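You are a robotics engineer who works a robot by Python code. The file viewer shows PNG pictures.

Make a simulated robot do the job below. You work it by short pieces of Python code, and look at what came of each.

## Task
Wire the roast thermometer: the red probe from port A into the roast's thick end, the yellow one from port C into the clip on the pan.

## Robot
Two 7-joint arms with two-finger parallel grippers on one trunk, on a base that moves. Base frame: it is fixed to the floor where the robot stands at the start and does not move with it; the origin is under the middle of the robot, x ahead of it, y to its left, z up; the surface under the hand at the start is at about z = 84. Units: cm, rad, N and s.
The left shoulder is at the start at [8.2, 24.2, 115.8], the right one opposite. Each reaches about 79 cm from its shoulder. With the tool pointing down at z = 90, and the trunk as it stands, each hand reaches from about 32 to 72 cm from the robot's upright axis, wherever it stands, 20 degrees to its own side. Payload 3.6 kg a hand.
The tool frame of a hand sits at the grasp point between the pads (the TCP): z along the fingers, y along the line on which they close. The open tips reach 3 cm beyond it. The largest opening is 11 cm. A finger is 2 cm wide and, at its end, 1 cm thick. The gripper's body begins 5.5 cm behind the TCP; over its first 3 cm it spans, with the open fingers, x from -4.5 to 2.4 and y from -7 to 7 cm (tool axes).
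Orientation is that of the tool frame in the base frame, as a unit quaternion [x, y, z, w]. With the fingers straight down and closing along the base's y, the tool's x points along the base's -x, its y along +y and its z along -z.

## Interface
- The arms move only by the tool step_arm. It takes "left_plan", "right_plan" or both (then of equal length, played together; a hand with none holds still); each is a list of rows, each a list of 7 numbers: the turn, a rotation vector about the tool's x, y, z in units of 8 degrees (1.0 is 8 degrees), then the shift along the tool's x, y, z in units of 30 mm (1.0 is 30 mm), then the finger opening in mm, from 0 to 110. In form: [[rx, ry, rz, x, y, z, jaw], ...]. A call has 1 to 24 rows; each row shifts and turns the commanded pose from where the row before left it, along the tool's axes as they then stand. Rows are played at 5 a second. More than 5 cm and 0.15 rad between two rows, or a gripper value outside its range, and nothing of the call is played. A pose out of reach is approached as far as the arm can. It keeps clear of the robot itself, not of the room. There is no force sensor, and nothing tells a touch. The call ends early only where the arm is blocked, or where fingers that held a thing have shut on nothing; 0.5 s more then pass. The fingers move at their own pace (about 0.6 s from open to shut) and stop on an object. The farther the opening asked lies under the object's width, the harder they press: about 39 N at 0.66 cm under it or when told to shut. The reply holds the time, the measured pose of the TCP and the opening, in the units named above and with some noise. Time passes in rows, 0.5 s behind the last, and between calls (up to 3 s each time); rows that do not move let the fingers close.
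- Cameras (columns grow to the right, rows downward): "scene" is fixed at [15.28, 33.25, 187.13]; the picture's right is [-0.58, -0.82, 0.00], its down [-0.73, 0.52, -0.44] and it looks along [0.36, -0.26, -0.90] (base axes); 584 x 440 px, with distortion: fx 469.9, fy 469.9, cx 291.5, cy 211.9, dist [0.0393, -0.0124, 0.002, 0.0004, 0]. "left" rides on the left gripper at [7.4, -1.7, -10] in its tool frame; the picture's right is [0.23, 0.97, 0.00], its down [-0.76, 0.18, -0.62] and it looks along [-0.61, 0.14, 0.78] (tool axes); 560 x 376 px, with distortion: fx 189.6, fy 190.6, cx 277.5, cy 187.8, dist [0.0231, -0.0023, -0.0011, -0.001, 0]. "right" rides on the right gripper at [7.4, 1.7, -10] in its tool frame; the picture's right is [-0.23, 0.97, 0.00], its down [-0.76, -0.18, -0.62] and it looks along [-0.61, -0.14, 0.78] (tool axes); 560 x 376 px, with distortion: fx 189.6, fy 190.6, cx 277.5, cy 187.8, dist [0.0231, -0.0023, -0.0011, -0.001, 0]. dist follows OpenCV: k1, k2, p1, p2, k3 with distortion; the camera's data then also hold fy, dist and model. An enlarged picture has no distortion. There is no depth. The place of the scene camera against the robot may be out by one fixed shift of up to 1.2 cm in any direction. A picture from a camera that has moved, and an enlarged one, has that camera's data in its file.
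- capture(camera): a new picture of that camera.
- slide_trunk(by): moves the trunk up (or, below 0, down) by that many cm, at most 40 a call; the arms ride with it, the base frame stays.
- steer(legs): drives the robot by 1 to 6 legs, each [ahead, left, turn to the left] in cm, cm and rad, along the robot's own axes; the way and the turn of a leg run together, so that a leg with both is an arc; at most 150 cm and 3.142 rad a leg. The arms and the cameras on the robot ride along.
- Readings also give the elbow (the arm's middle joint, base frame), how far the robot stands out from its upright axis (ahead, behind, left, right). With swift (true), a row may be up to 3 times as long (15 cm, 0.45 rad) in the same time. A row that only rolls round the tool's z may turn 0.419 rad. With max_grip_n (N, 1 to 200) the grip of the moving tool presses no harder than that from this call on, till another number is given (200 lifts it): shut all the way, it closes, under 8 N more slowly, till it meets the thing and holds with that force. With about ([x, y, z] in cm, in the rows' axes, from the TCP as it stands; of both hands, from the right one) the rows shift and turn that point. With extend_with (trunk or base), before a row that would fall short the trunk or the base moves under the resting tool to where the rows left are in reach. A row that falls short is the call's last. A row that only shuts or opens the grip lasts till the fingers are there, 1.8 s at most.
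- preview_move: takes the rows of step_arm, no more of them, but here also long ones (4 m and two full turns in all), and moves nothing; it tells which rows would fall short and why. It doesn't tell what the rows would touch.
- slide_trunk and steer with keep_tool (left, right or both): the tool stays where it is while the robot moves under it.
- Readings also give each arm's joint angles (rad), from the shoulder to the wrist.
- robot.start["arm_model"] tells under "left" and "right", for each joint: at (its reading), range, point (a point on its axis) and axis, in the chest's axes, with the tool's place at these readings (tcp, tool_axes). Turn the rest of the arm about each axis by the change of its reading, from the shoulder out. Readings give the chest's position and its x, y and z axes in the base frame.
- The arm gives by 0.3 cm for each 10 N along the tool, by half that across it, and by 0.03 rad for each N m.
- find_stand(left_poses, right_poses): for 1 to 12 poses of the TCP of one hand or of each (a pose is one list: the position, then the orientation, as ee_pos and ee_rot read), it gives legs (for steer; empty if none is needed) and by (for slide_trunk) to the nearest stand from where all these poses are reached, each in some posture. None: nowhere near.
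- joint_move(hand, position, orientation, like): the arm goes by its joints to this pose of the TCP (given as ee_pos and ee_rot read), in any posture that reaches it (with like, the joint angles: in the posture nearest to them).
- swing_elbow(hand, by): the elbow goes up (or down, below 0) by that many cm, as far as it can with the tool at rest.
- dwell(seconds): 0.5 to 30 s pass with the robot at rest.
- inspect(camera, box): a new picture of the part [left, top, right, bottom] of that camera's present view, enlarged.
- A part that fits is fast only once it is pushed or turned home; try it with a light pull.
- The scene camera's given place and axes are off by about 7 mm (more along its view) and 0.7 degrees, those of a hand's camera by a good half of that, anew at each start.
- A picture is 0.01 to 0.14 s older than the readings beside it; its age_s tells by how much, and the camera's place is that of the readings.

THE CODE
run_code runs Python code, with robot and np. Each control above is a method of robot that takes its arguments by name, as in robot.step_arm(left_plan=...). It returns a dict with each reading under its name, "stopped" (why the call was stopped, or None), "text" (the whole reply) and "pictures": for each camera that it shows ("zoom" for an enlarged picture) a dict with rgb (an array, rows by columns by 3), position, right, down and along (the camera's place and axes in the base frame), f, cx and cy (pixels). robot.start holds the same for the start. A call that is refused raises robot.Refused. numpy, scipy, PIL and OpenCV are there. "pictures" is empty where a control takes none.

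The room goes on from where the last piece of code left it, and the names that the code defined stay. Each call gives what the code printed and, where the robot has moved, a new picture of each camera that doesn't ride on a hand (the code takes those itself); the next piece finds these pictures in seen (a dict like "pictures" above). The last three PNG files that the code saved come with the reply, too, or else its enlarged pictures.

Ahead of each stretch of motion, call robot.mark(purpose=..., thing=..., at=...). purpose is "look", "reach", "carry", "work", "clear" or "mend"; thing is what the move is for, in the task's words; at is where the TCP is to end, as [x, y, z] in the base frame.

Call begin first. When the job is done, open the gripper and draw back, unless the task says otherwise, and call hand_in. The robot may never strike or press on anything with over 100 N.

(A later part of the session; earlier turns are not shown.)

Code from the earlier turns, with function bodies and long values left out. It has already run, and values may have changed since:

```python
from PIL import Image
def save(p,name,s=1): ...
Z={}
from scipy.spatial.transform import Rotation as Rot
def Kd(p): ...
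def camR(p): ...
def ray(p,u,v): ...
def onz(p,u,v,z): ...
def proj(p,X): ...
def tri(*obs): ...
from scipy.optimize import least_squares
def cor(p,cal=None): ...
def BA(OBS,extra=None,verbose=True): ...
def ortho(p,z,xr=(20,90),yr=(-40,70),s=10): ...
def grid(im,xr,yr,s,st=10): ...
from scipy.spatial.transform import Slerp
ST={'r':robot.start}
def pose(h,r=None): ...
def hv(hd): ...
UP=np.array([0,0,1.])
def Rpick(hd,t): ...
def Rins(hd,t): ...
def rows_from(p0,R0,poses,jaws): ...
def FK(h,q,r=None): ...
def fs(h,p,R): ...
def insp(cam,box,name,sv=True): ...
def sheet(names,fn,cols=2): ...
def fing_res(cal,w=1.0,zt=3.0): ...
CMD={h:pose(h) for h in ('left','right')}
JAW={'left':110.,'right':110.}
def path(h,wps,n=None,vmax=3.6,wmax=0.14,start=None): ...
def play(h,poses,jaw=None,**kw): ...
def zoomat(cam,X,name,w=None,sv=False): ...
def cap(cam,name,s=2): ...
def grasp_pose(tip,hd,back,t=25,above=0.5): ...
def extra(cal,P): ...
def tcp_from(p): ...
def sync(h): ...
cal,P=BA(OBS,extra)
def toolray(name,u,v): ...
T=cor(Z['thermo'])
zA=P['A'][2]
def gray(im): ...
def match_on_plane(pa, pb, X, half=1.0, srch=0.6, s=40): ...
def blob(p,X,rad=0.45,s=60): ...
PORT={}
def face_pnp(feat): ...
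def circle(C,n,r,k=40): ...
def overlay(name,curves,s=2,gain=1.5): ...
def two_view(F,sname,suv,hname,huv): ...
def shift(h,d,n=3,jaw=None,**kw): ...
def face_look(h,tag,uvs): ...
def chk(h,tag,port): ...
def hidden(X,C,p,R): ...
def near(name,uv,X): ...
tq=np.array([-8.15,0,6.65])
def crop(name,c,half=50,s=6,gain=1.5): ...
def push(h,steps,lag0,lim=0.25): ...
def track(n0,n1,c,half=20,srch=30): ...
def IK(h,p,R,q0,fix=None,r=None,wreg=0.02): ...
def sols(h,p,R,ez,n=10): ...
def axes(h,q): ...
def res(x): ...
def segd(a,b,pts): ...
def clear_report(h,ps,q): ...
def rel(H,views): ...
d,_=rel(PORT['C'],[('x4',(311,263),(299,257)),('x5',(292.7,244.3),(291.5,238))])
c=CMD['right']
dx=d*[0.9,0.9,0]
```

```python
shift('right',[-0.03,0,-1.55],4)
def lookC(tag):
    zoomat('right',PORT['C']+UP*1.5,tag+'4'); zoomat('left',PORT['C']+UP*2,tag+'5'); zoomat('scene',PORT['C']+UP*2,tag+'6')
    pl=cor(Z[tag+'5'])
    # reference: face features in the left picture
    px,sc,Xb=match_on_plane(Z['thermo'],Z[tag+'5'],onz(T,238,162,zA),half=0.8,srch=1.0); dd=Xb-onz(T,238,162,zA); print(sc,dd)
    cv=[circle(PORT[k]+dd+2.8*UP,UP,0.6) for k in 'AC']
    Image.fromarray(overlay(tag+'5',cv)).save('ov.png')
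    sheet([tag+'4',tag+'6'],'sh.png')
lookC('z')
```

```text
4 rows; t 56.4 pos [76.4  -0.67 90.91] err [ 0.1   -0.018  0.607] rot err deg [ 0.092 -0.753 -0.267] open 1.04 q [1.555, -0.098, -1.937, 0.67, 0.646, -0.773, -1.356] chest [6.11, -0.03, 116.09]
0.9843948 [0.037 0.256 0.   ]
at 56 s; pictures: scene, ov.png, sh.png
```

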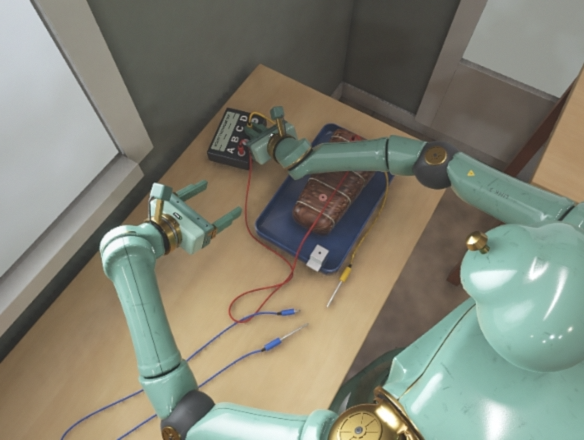

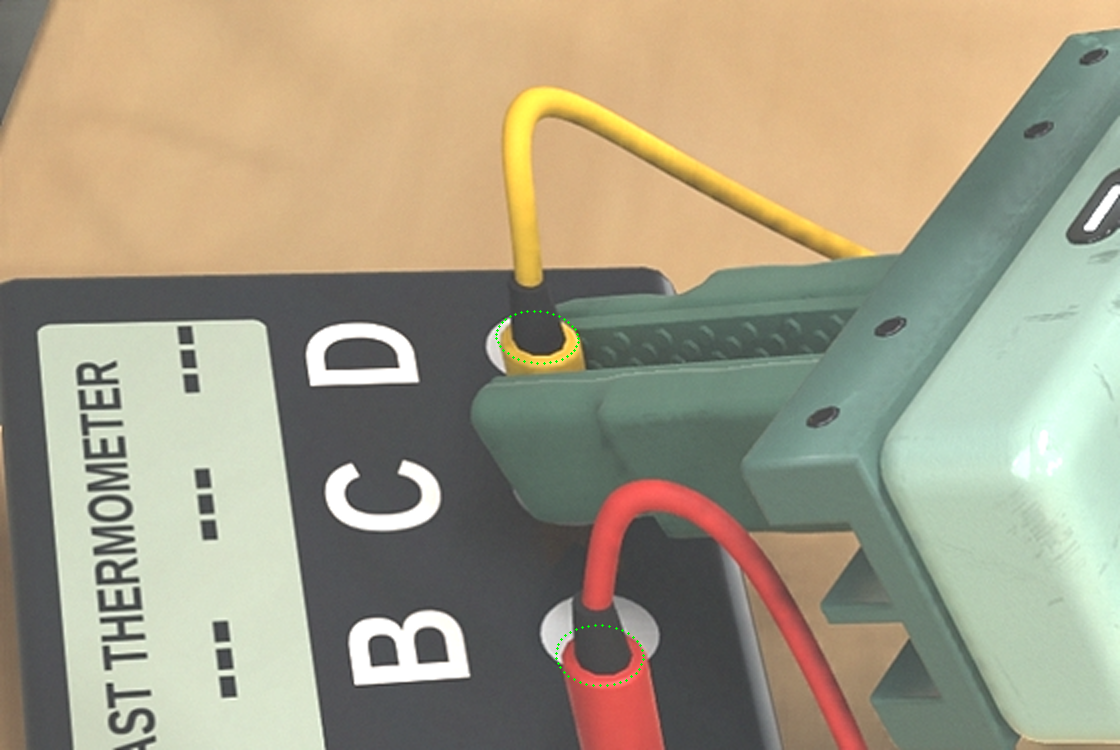

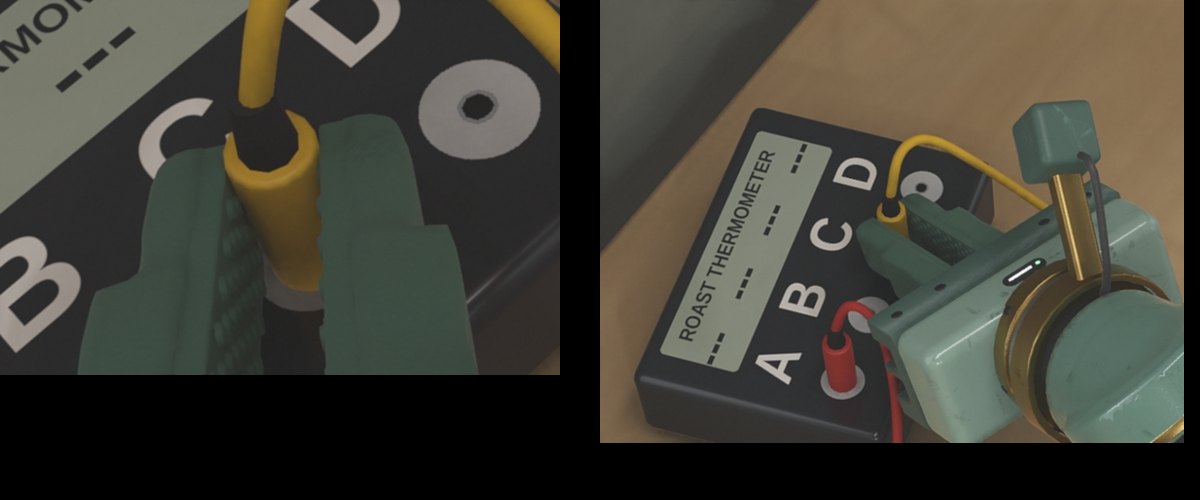

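```python
robot.mark(purpose='work',thing='yellow plug in port C, light pull',at=(CMD['right'][0]+[0,0,0.92]).tolist())
shift('right',[0,0,0.92],3)
lookC('aa')
print('plug',track('z5','aa5',(270,165),16),'face',track('z5','aa5',(190,248),30))
zoomat('scene',[36,2,84.4],'w2')
xr=(28,48);yr=(-12,12)
Image.fromarray(np.hstack([grid(ortho(Z['w2'],84.42,xr,yr,30),xr,yr,30,2),grid(ortho(Z['w2'],86.5,xr,yr,30),xr,yr,30,2)])).save('o1.png')
```

```text
3 rows; t 57.3 pos [76.64 -0.62 90.92] err [ 0.34   0.032 -0.303] rot err deg [ 0.2    0.331 -0.05 ] open 1.04 q [1.567, -0.087, -1.927, 0.691, 0.682, -0.785, -1.382] chest [6.32, -0.01, 116.13]
0.98789436 [-0.024  0.042  0.   ]
plug (array([ 2.205, -3.258]), np.float32(0.9615702)) face (array([ 3.544, -1.696]), np.float32(0.9944856))
at 57 s; pictures: scene, ov.png, sh.png, o1.png
```

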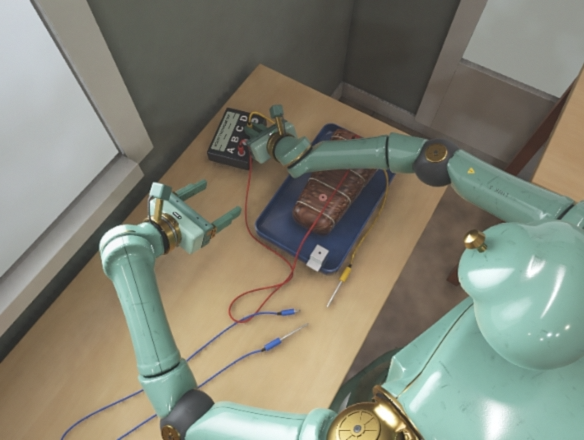

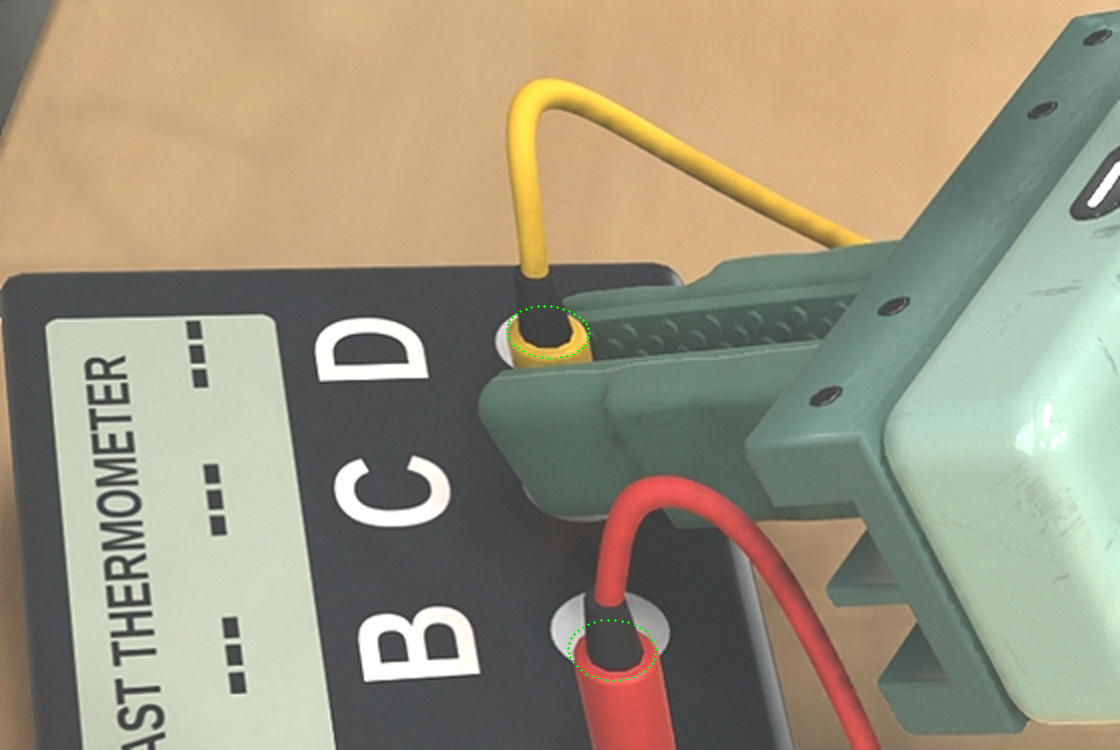

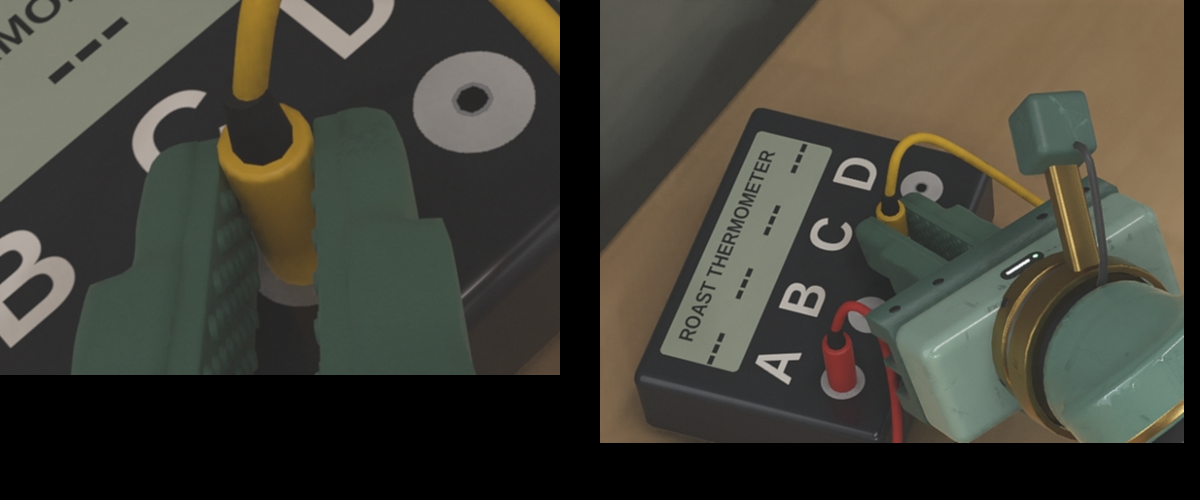

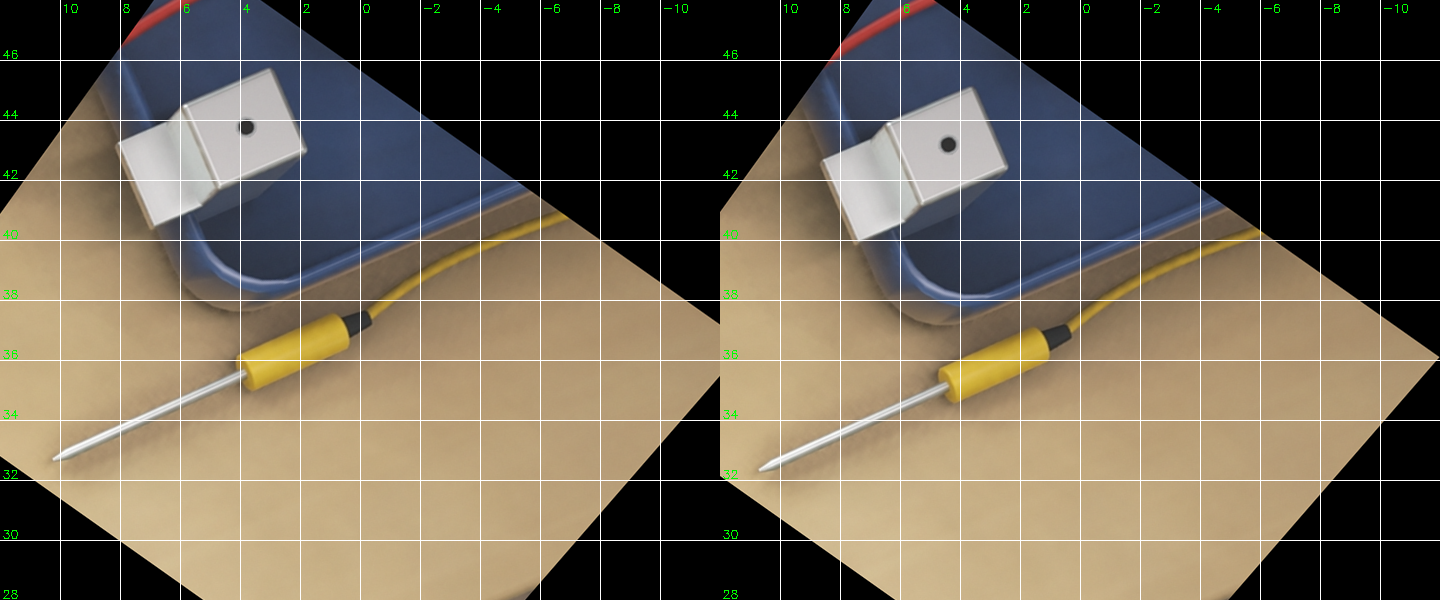

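```python
print(tri((cor(Z['yel']),184,181),(cor(Z['r2']),261,196),(cor(Z['lroast']),210,77)))
print(tri((cor(Z['yel']),125,148),(cor(Z['r2']),278,250),(cor(Z['lroast']),241,126)))
w2=cor(Z['w2']); Image.fromarray(np.hstack([crop('w2',(175,400),gain=1),crop('w2',(305,180),gain=1)])).save('z.png')
qt=onz(w2,171,419,84.42); qb=onz(w2,914-600,159,84.42); d=qt-qb; hz=np.degrees(np.arctan2(d[1],d[0])); print(qt,qb,hz,np.linalg.norm(d))
def pl(X): return np.array([np.dot(qt-X,hv(hz)),np.dot(X-qt,hv(hz-90)),X[2]])
for uv in [(157,190),(185,196),(215,196),(238,184),(255,160),(275,130),(320,55)]:
    print(uv,pl(onz(w2,*uv,87.0)),pl(onz(w2,*uv,87.6)))
for uv in [(180,228),(210,226),(232,210)]: print('base',pl(onz(w2,*uv,83.9)))
gn,Rn=grasp_pose(qt,hz,3.2,above=0.5); print(gn)
c=CMD['right']; sl=Slerp([0,1],Rot.concatenate([c[1],Rn]))
W=[(c[0]-3.2*hv(3)+[0,0,2],c[1]),(np.array([68,0,102.]),sl(0.05)),(np.array([55,3,107.]),sl(0.3)),(np.array([40,4,104.]),sl(0.7)),(gn-Rn.apply([0,0,8]),sl(0.99)),(gn+UP*4.2,Rn)]
ps=path('right',W); print(len(ps))
clear_report('right',ps[::2],np.array(ST['r']['right_joint angles']))
gh,_=grasp_pose(qt+2.6*hv(hz+90),hz,9.7,above=0.54)
for hd in (50,60,70):
    R=Rins(hd,25); p=P['clip']+UP*1.5-R.apply(tq); s2=Slerp([0,1],Rot.concatenate([Rn,R]))
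    W2=[(gn,Rn),(gh,Rn),(gh+[0,0,8],s2(0.05)),(np.array([37,0,102.]),s2(0.5)),(p+[0,0,1],R),(p-[0,0,7],R)]
    print(hd,np.degrees((Rn.inv()*R).magnitude()),robot.preview_move(right_plan=rows_from(*c,W+W2,[20]*12))['text'])
```

```text
(array([39.594,  7.754, 87.598]), [0.1, 0.09, 0.06])
(array([42.331,  8.9  , 87.484]), [0.03, 0.1, 0.11])
[32.636 10.277 84.42 ] [37.464 -0.211 84.42 ] 114.7167981865837 11.546089627839233
(157, 190) [ 6.579  4.294 87.   ] [ 6.371  4.229 87.6  ]
(185, 196) [ 6.889  3.294 87.   ] [ 6.68   3.235 87.6  ]
(215, 196) [ 7.441  2.34  87.   ] [ 7.228  2.287 87.6  ]
(238, 184) [ 8.276  1.822 87.   ] [ 8.058  1.773 87.6  ]
(255, 160) [ 9.421  1.709 87.   ] [ 9.196  1.66  87.6  ]
(275, 130) [10.842  1.606 87.   ] [10.608  1.557 87.6  ]
(320, 55) [14.364  1.506 87.   ] [14.109  1.458 87.6  ]
base [ 6.758  3.167 83.9  ]
base [ 7.394  2.225 83.9  ]
base [ 8.371  1.799 83.9  ]
[34.125  7.042 87.062]
20
[74.7 -0.8 92.1] wrist [ 57.8  -1.7 100.7] elb [ 39. -21. 111.] clear: probe-arm 1.0 probe-hand 7.9 plug-hand 2.4
[70.7 -0.6 97.3] wrist [ 54.1  -1.3 106.4] elb [ 40. -25. 115.] clear: probe-arm 4.3 probe-hand 6.6 plug-hand 3.8
[ 67.    0.2 102.7] wrist [ 51.   -0.1 113. ] elb [ 39. -26. 118.] clear: probe-arm 9.9 probe-hand 7.7 plug-hand 9.7
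[ 60.5   1.9 105.9] wrist [ 46.5   2.1 118.8] elb [ 39. -26. 122.] clear: probe-arm 16.2 probe-hand 10.8 plug-hand 16.4
[ 54.    3.1 107. ] wrist [ 42.5   3.4 122.1] elb [ 38. -25. 126.] clear: probe-arm 20.5 probe-hand 14.1 plug-hand 21.9
[ 47.7   3.6 106.4] wrist [ 39.5   3.3 123.5] elb [ 37. -25. 127.] clear: probe-arm 22.8 probe-hand 16.1 plug-hand 26.7
[ 42.2   3.9 105. ] wrist [ 37.4   2.3 123.3] elb [ 37. -26. 127.] clear: probe-arm 23.2 probe-hand 18.2 plug-hand 31.2
[ 38.8   4.  102.7] wrist [ 37.4   0.5 121.3] elb [ 38. -28. 125.] clear: probe-arm 21.2 probe-hand 16.5 plug-hand 33.9
[36.7  4.  97.3] wrist [ 38.4  -1.8 115.3] elb [ 39. -30. 119.] clear: probe-arm 16.2 probe-hand 14.4 plug-hand 32.1
[34.7  5.5 92.4] wrist [ 38.   -1.8 109.7] elb [ 39. -30. 114.] clear: probe-arm 13.2 probe-hand 16.4 plug-hand 32.3
50 135.5241969781286 every row is in reach
60 142.07436456318936 every row is in reach
70 148.79251841043467 every row is in reach
at 57 s; pictures: scene, z.png
```

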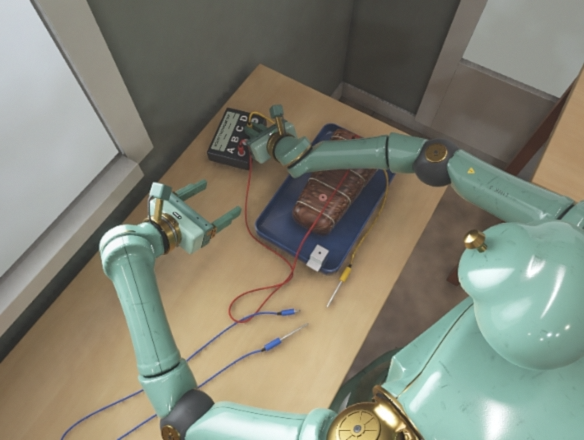

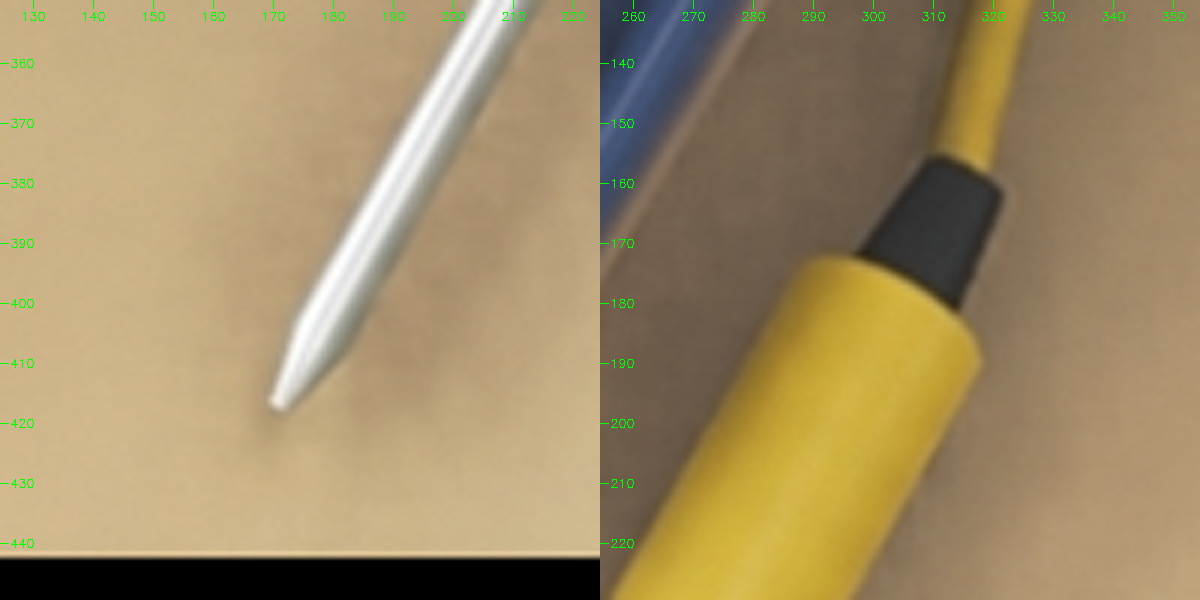

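```python
offR=np.array([-0.37,0,0.08])
gn,Rn=grasp_pose(qt+offR,hz,3.3,above=0.5)
c=CMD['right']
W[-2]=(gn-Rn.apply([0,0,8]),sl(0.99)); W[-1]=(gn+UP*2.5,Rn)
robot.mark(purpose='clear',thing='yellow plug',at=W[0][0].tolist())
ps=[(c[0]-[0,0,0.17],c[1])]*2
ps+=path('right',[W[0]],n=3,start=ps[-1])
play('right',ps,jaw=[0,24,24,24,24])
zoomat('left',PORT['B']+UP*2,'ab1',w=130)
robot.mark(purpose='reach',thing='yellow probe',at=gn.tolist())
ps=path('right',W[1:]); n=len(ps); assert n<=24
play('right',ps,jaw=20,left_plan=[[0,0,0,0,0,0,float(j)] for j in np.linspace(75,30,n)]); JAW['left']=30.
cap('right','R11')
zoomat('right',qt-3*hv(hz),'ab2',w=140); zoomat('left',qt-3*hv(hz)+UP*2,'ab3',w=130); zoomat('scene',qt-3*hv(hz)+UP*2,'ab4')
sheet(['ab1','ab2','ab3','ab4'],'sh.png')
e=tcp_from(Z['ab2']); print(e[0]-CMD['right'][0]); print(proj(cor(Z['ab2']),np.array([qt,qb])+offR+e[0]-CMD['right'][0]),proj(cor(Z['ab4']),qt))
```

```text
5 rows; t 58.9 pos [73.32 -0.89 93.32] err [ 0.216 -0.071  0.097] rot err deg [-0.009  0.01   0.087] open 2.44 q [1.655, 0.042, -1.939, 1.04, 0.7, -1.005, -1.211] chest [6.31, 0.01, 116.04]
19 rows; t 63.3 pos [33.98  6.9  89.64] err [ 0.183 -0.051 -0.002] rot err deg [0.13  0.284 0.197] open 2.17 q [1.595, 0.251, -1.709, 1.946, 1.855, -1.229, 0.003] chest [6.27, 0.01, 115.91]
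[-0.049 -0.152  0.262]
[[ 329.829  280.137]
 [ 120.313 -348.047]] [[248.8 307.4]]
at 63 s; pictures: scene, R11.png, sh.png
```

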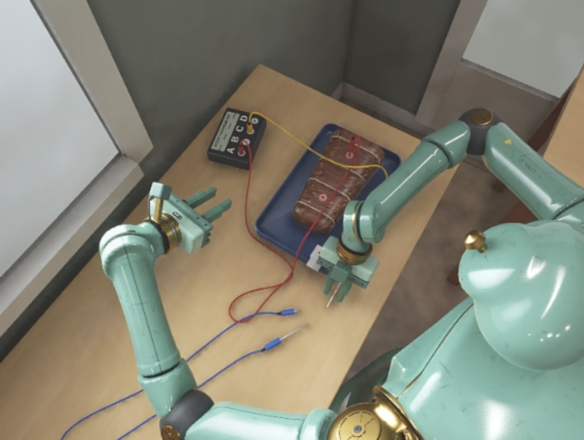

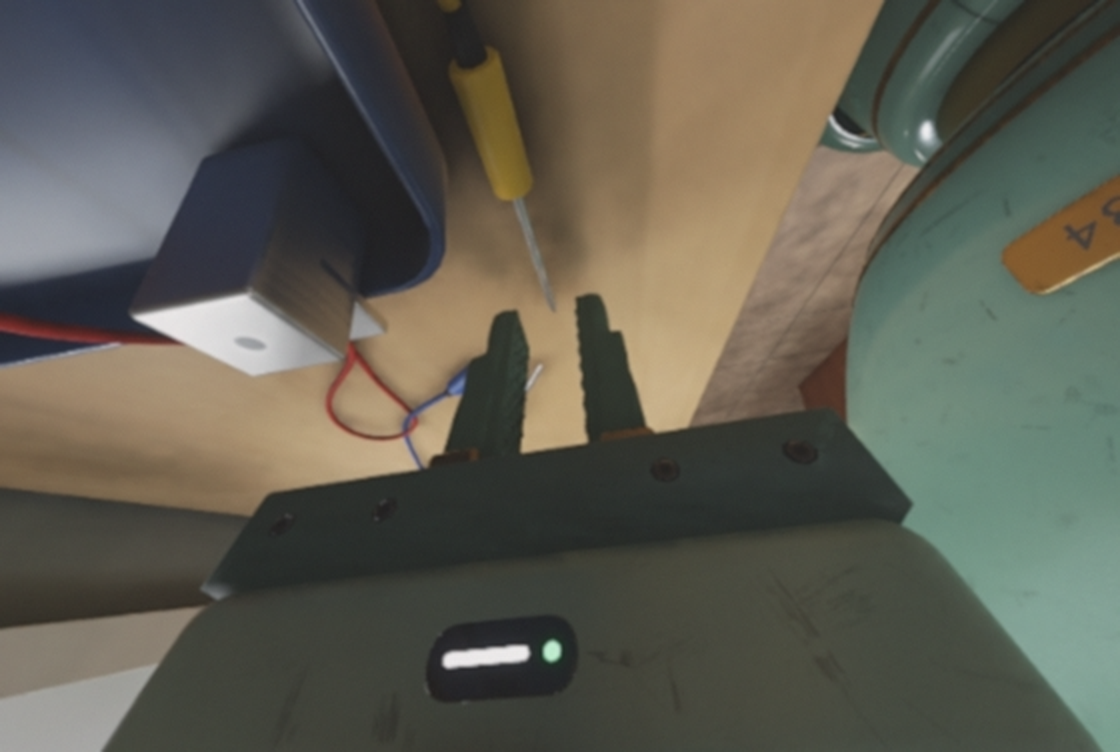

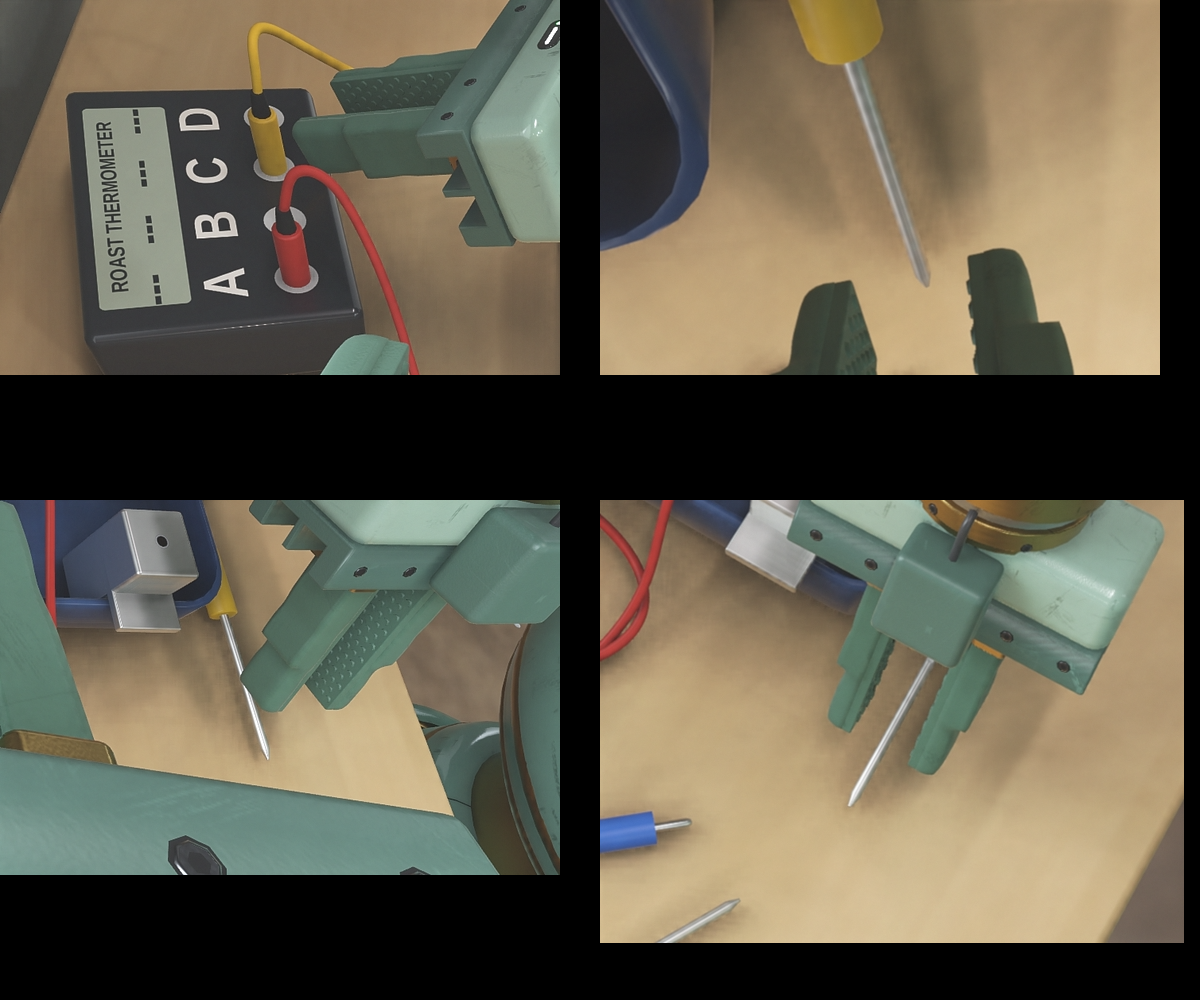

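```python
c=CMD['right']; g1=c[0]-UP*2.42
ps=path('right',[(g1,Rn)],n=3)
play('right',ps+[ps[-1]],jaw=[20,20,20,0])
g2=g1+2.9*hv(hz+90)
if ST['r']['right_opening']>0.05 and not ST['r']['stopped']:
    robot.mark(purpose='work',thing='yellow probe, draw it clear of the pan',at=g2.tolist())
    ps=path('right',[(g2,Rn)],n=4)
    play('right',ps+[ps[-1]],jaw=[0,0,0,0,25])
cap('right','R12')
zoomat('right',g2-3*hv(hz)-UP*2.6,'ac2',w=170); zoomat('left',qt-3*hv(hz)+UP*2,'ac3',w=130); zoomat('scene',qt-3*hv(hz)+UP*2,'ac4')
sheet(['ac2','ac3','ac4'],'sh.png')
```

```text
4 rows; t 64.8 pos [34.02  6.87 87.33] err [ 0.223 -0.081  0.108] rot err deg [0.13  0.284 0.197] open 0.26 q [1.543, 0.244, -1.735, 1.916, 1.796, -1.206, -0.021] chest [6.27, 0.01, 115.91]
5 rows; t 66.1 pos [31.33  5.88 87.23] err [0.167 0.142 0.008] rot err deg [0.13  0.284 0.197] open 2.54 q [1.541, 0.276, -1.758, 2.03, 1.726, -1.194, 0.075] chest [6.28, 0.01, 115.91]
at 66 s; pictures: scene, R12.png, sh.png
```

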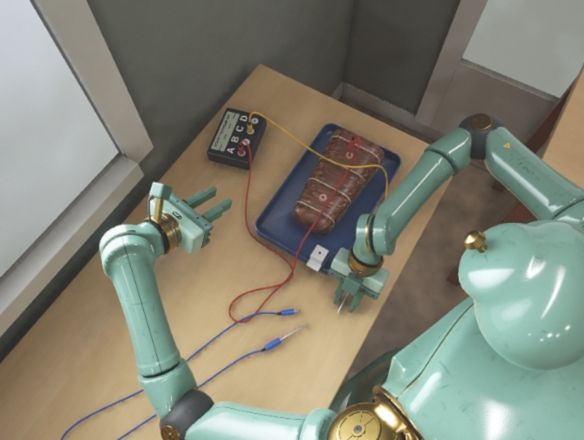

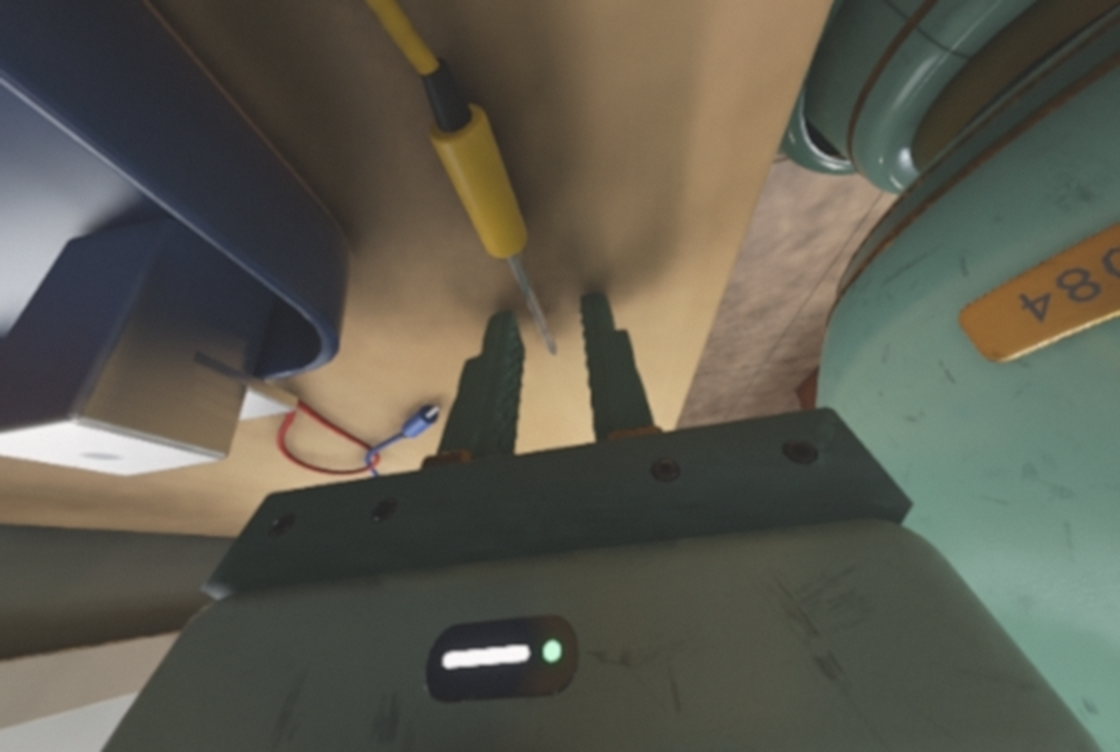

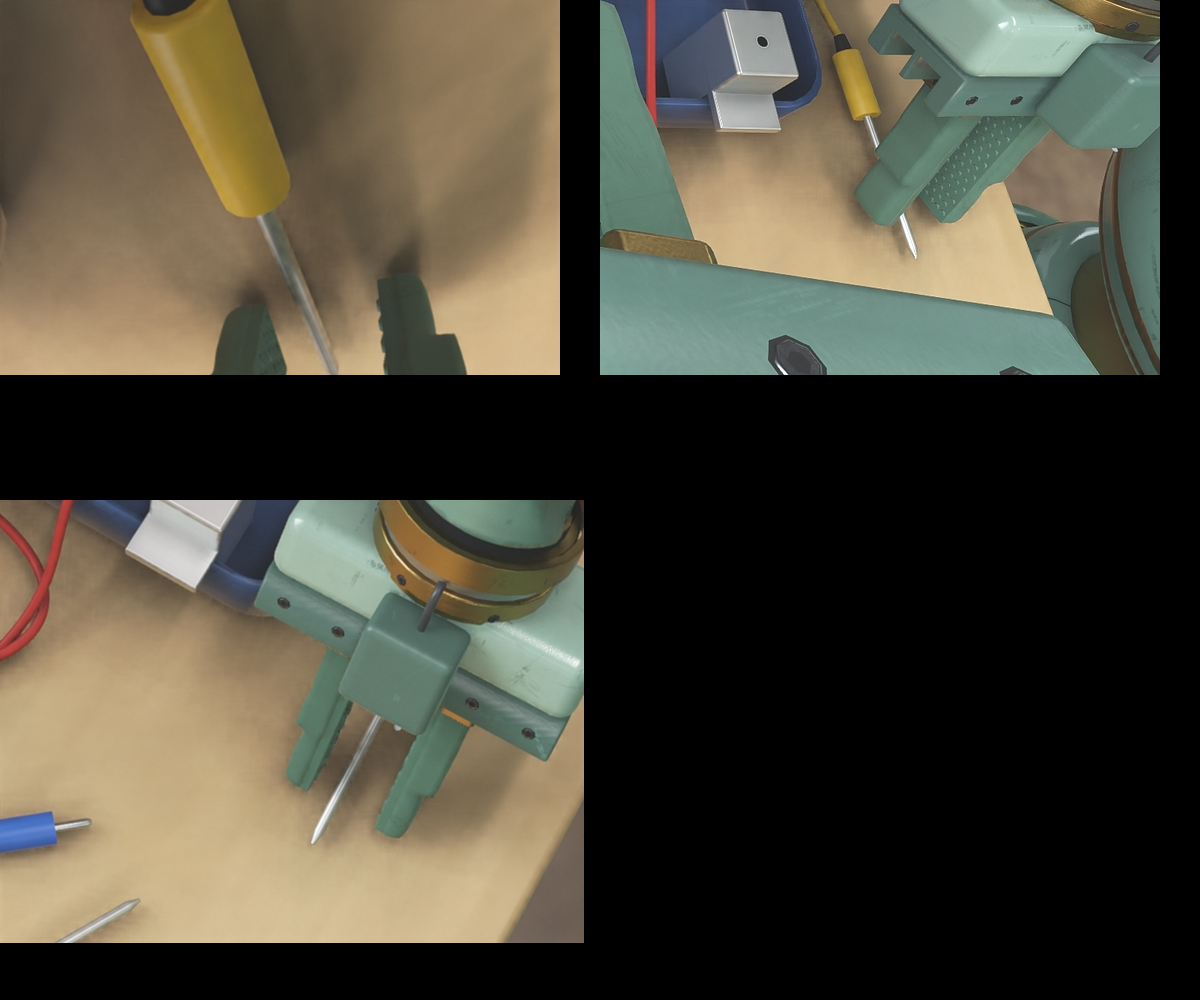

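```python
e=tcp_from(Z['R12']); pr=cor(Z['R12'])
def res(x):
    t,b=x[:3],x[3:6]
    return np.concatenate([(proj(pr,[t,b])-[[276.5,176.6],[217,35]]).ravel()/0.6,[(np.linalg.norm(t-b)-11.54)/0.05,(t[2]-b[2])/0.05]])
s=least_squares(res,np.concatenate([qt,qb])); t_,b_=s.x[:3],s.x[3:]; d=t_-b_; h2_=np.degrees(np.arctan2(d[1],d[0]))
corner=e[0]+e[1].apply([1,0,3]); print(t_,b_,h2_,'axis above corner',t_[2]-corner[2],'scene tip',onz(cor(Z['ac4']),313,343,84.42))
tgt=t_-9.7*hv(h2_); dv=(tgt-corner)*[1,1,0]; print(dv,np.dot(dv,hv(hz-90)))
assert abs(np.dot(dv,hv(hz-90)))<0.9 and abs(h2_-hz)<5
c=CMD['right']; Rh=Rpick(h2_,25); gh=c[0]+c[1].apply([1,0,3])+dv-Rh.apply([1,0,3])-UP*0.04
robot.mark(purpose='reach',thing='yellow probe handle',at=gh.tolist())
lat=np.dot(dv,hv(hz-90))*hv(hz-90)
ps=path('right',[(c[0]+(gh-c[0]-lat)*0.4+lat+UP*0.4,Rh),(gh,Rh)],n=5)
play('right',ps+[ps[-1]],jaw=[25]*5+[0])
zoomat('right',gh-UP*2.6+2*hv(hz),'ad2'); zoomat('left',qt-3*hv(hz)+UP*2,'ad3',w=130); zoomat('scene',qt-3*hv(hz)+UP*2,'ad4')
sheet(['ad2','ad3','ad4'],'sh.png')
```

```text
[29.851  9.707 84.5  ] [34.683 -0.773 84.5  ] 114.7497340599528 axis above corner 0.1501505950989923 scene tip [30.258  9.174 84.42 ]
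[ 2.938 -5.285  0.   ] 0.45899565264397474
6 rows; t 68.0 pos [34.23  0.54 87.23] err [0.129 0.087 0.048] rot err deg [-0.151  0.007  0.359] open 1.14 q [1.548, 0.452, -1.747, 2.058, 1.798, -1.204, -0.096] chest [6.28, -0.0, 115.91]
at 68 s; pictures: scene, sh.png
```

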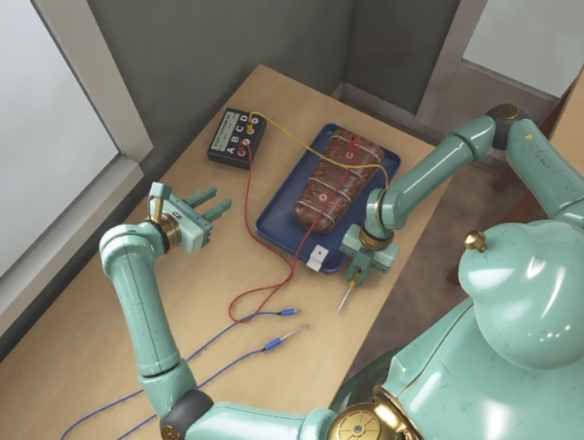

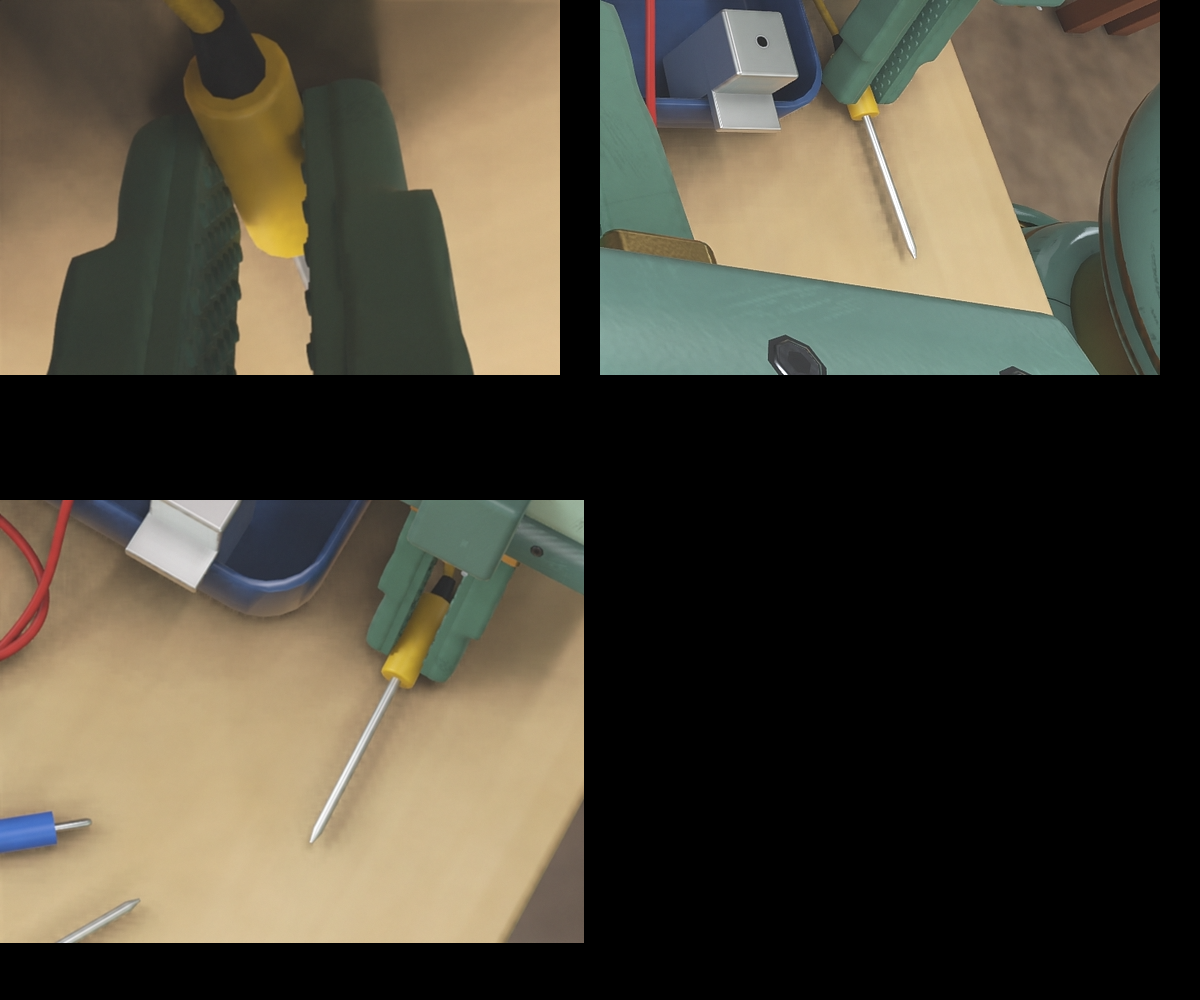

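```python
o,w=toolray('ad2',238,74.5); o2,w2_=toolray('p5',305,120); dr=np.linalg.norm(np.array([1.353,0.023,2.145])-o2)
n_=np.array([-np.cos(np.radians(25)),0,np.sin(np.radians(25))]); u_=np.array([-np.sin(np.radians(25)),0,-np.cos(np.radians(25))])
for dd in (dr*109.5/111.6,-o[1]/w[1]):
    X=o+w*dd; print(dd,X,'above',np.dot(X-[1,0,3],u_),'behind',-np.dot(X-[1,0,3],n_))
X=o+w*dr*109.5/111.6; tz=X*[1,0,1]+10.55*n_; print(tz)
clip,er=tri((cor(Z['yel']),192.5,88),(cor(Z['ad3']),162,41.5),(cor(Z['r2']),224,272),(cor(Z['lroast']),158.5,116)); print(clip,er)
c=CMD['right']; RK=Rins(55,25); hovK=clip+np.array([-0.2,0,1.5])-RK.apply(tz); s2=Slerp([0,1],Rot.concatenate([c[1],RK]))
W=[(c[0]+[-0.3,0,8],s2(0.04)),(np.array([36,0.5,102.]),s2(0.5)),(hovK+[-0.8,-0.5,1],s2(0.95)),(hovK,RK)]
ps=path('right',W); print(len(ps))
for p_,R_ in ps[::2]: print(p_,'tip',p_+R_.apply(tz),'cam',p_+R_.apply([8,1.7,-11]))
clear_report('right',ps[::3],np.array(ST['r']['right_joint angles']))
print(robot.preview_move(right_plan=rows_from(*c,W+[(hovK-UP*7,RK)],[0]*12))['text'])
```

```text
13.025663556459506 [2.026 0.125 1.544] above 0.8855171199622662 behind 1.545206801012103
13.940886679188226 [1.637 0.    2.363] above 0.3081704406417208 behind 0.8461737819294415
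[-7.535  0.     6.003]
[42.28   5.322 89.766] [0.03, 0.1, 0.07, 0.06]
21
[34.     0.453 89.231] tip [29.999  8.902 86.901] cam [ 37.49  -11.009  95.889]
[33.801  0.453 95.273] tip [29.498  8.658 92.632] cam [ 37.487 -10.771 102.224]
[34.005  0.456 97.962] tip [28.98   7.785 94.24 ] cam [ 38.089  -9.952 105.891]
[ 34.506   0.464 100.042] tip [29.149  6.805 95.151] cam [ 38.64  -9.07 108.98]
[ 35.178   0.478 101.417] tip [29.904  5.787 95.349] cam [ 39.009  -8.188 111.323]
[ 35.895   0.497 101.989] tip [31.111  4.803 94.821] cam [ 39.093  -7.365 112.753]
[ 36.617   0.668 101.991] tip [32.697  4.073 93.876] cam [ 38.897  -6.512 113.443]
[ 37.462   1.183 101.948] tip [34.718  3.849 93.106] cam [ 38.601  -5.487 113.869]
[ 38.465   1.922 101.852] tip [37.127  4.067 92.555] cam [ 38.323  -4.442 113.991]
[ 39.66    2.765 101.686] tip [39.858  4.641 92.238] cam [ 38.185  -3.522 113.777]
[ 40.786   3.474 100.633] tip [42.08   5.322 91.266] cam [ 38.399  -2.898 112.532]
[34.   0.5 89.2] wrist [ 37.2  -6.8 106.5] elb [ 37. -35. 111.] clear: probe-arm 12.7 probe-hand 16.3 plug-hand 33.2
[33.9  0.5 96.7] wrist [ 35.2  -6.2 114.4] elb [ 38. -35. 117.] clear: probe-arm 17.2 probe-hand 15.2 plug-hand 35.2
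[ 34.5   0.5 100. ] wrist [ 32.1  -5.8 117.8] elb [ 38. -34. 120.] clear: probe-arm 20.7 probe-hand 16.0 plug-hand 38.1
[ 35.5   0.5 101.8] wrist [ 29.7  -6.4 118.5] elb [ 37. -34. 121.] clear: probe-arm 22.4 probe-hand 17.4 plug-hand 37.8
[ 36.6   0.7 102. ] wrist [ 28.   -7.8 116.7] elb [ 37. -35. 119.] clear: probe-arm 22.4 probe-hand 18.6 plug-hand 36.7
[ 37.9   1.5 101.9] wrist [ 27.8  -9.  114. ] elb [ 37. -36. 117.] clear: probe-arm 21.7 probe-hand 16.8 plug-hand 34.3
[ 39.7   2.8 101.7] wrist [ 29.3 -10.2 111. ] elb [ 36. -38. 116.] clear: probe-arm 20.2 probe-hand 15.6 plug-hand 32.2
every row is in reach
at 68 s; pictures: scene
```

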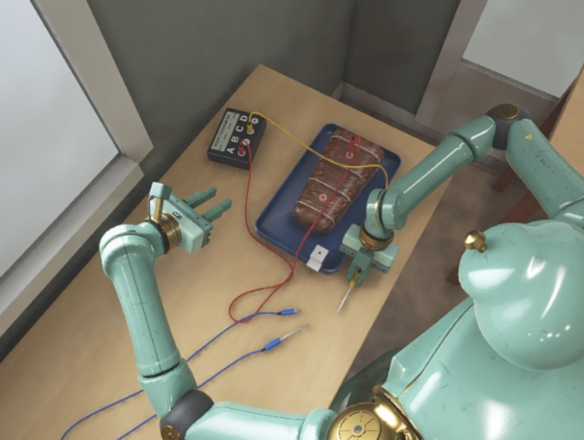

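```python
tz=np.array([-7.78,0,6.54]); hovK=clip+np.array([-0.2,0,1.4])-RK.apply(tz)
W=[(c[0]+[-0.3,0,8],s2(0.04)),(np.array([36,0.5,102.5]),s2(0.5)),(hovK+[-0.8,-0.5,1],s2(0.95)),(hovK,RK)]
robot.mark(purpose='carry',thing='yellow probe',at=hovK.tolist())
play('right',path('right',W))
cap('left','L13')
zoomat('left',clip+UP*2,'ae1'); zoomat('scene',clip+UP*2,'ae2'); zoomat('right',clip+UP*6,'ae3',w=140)
sheet(['ae1','ae2','ae3'],'sh.png')
hl=proj(cor(Z['ae1']),clip)[0]; hs=proj(cor(Z['ae2']),clip)[0]; print(hl,hs)
Image.fromarray(np.hstack([crop('ae1',hl+[10,-10],gain=1),crop('ae2',hs+[0,-10],gain=1)])).save('z.png')
```

```text
21 rows; t 72.7 pos [ 40.78   3.07 101.07] err [ 0.214 -0.09   0.089] rot err deg [0.208 0.057 0.059] open 1.14 q [1.677, 0.597, -1.78, 2.41, 0.522, -1.04, -1.494] chest [6.28, 0.01, 115.91]
[240.938 216.157] [288.868 242.31 ]
at 73 s; pictures: scene, L13.png, sh.png, z.png
```

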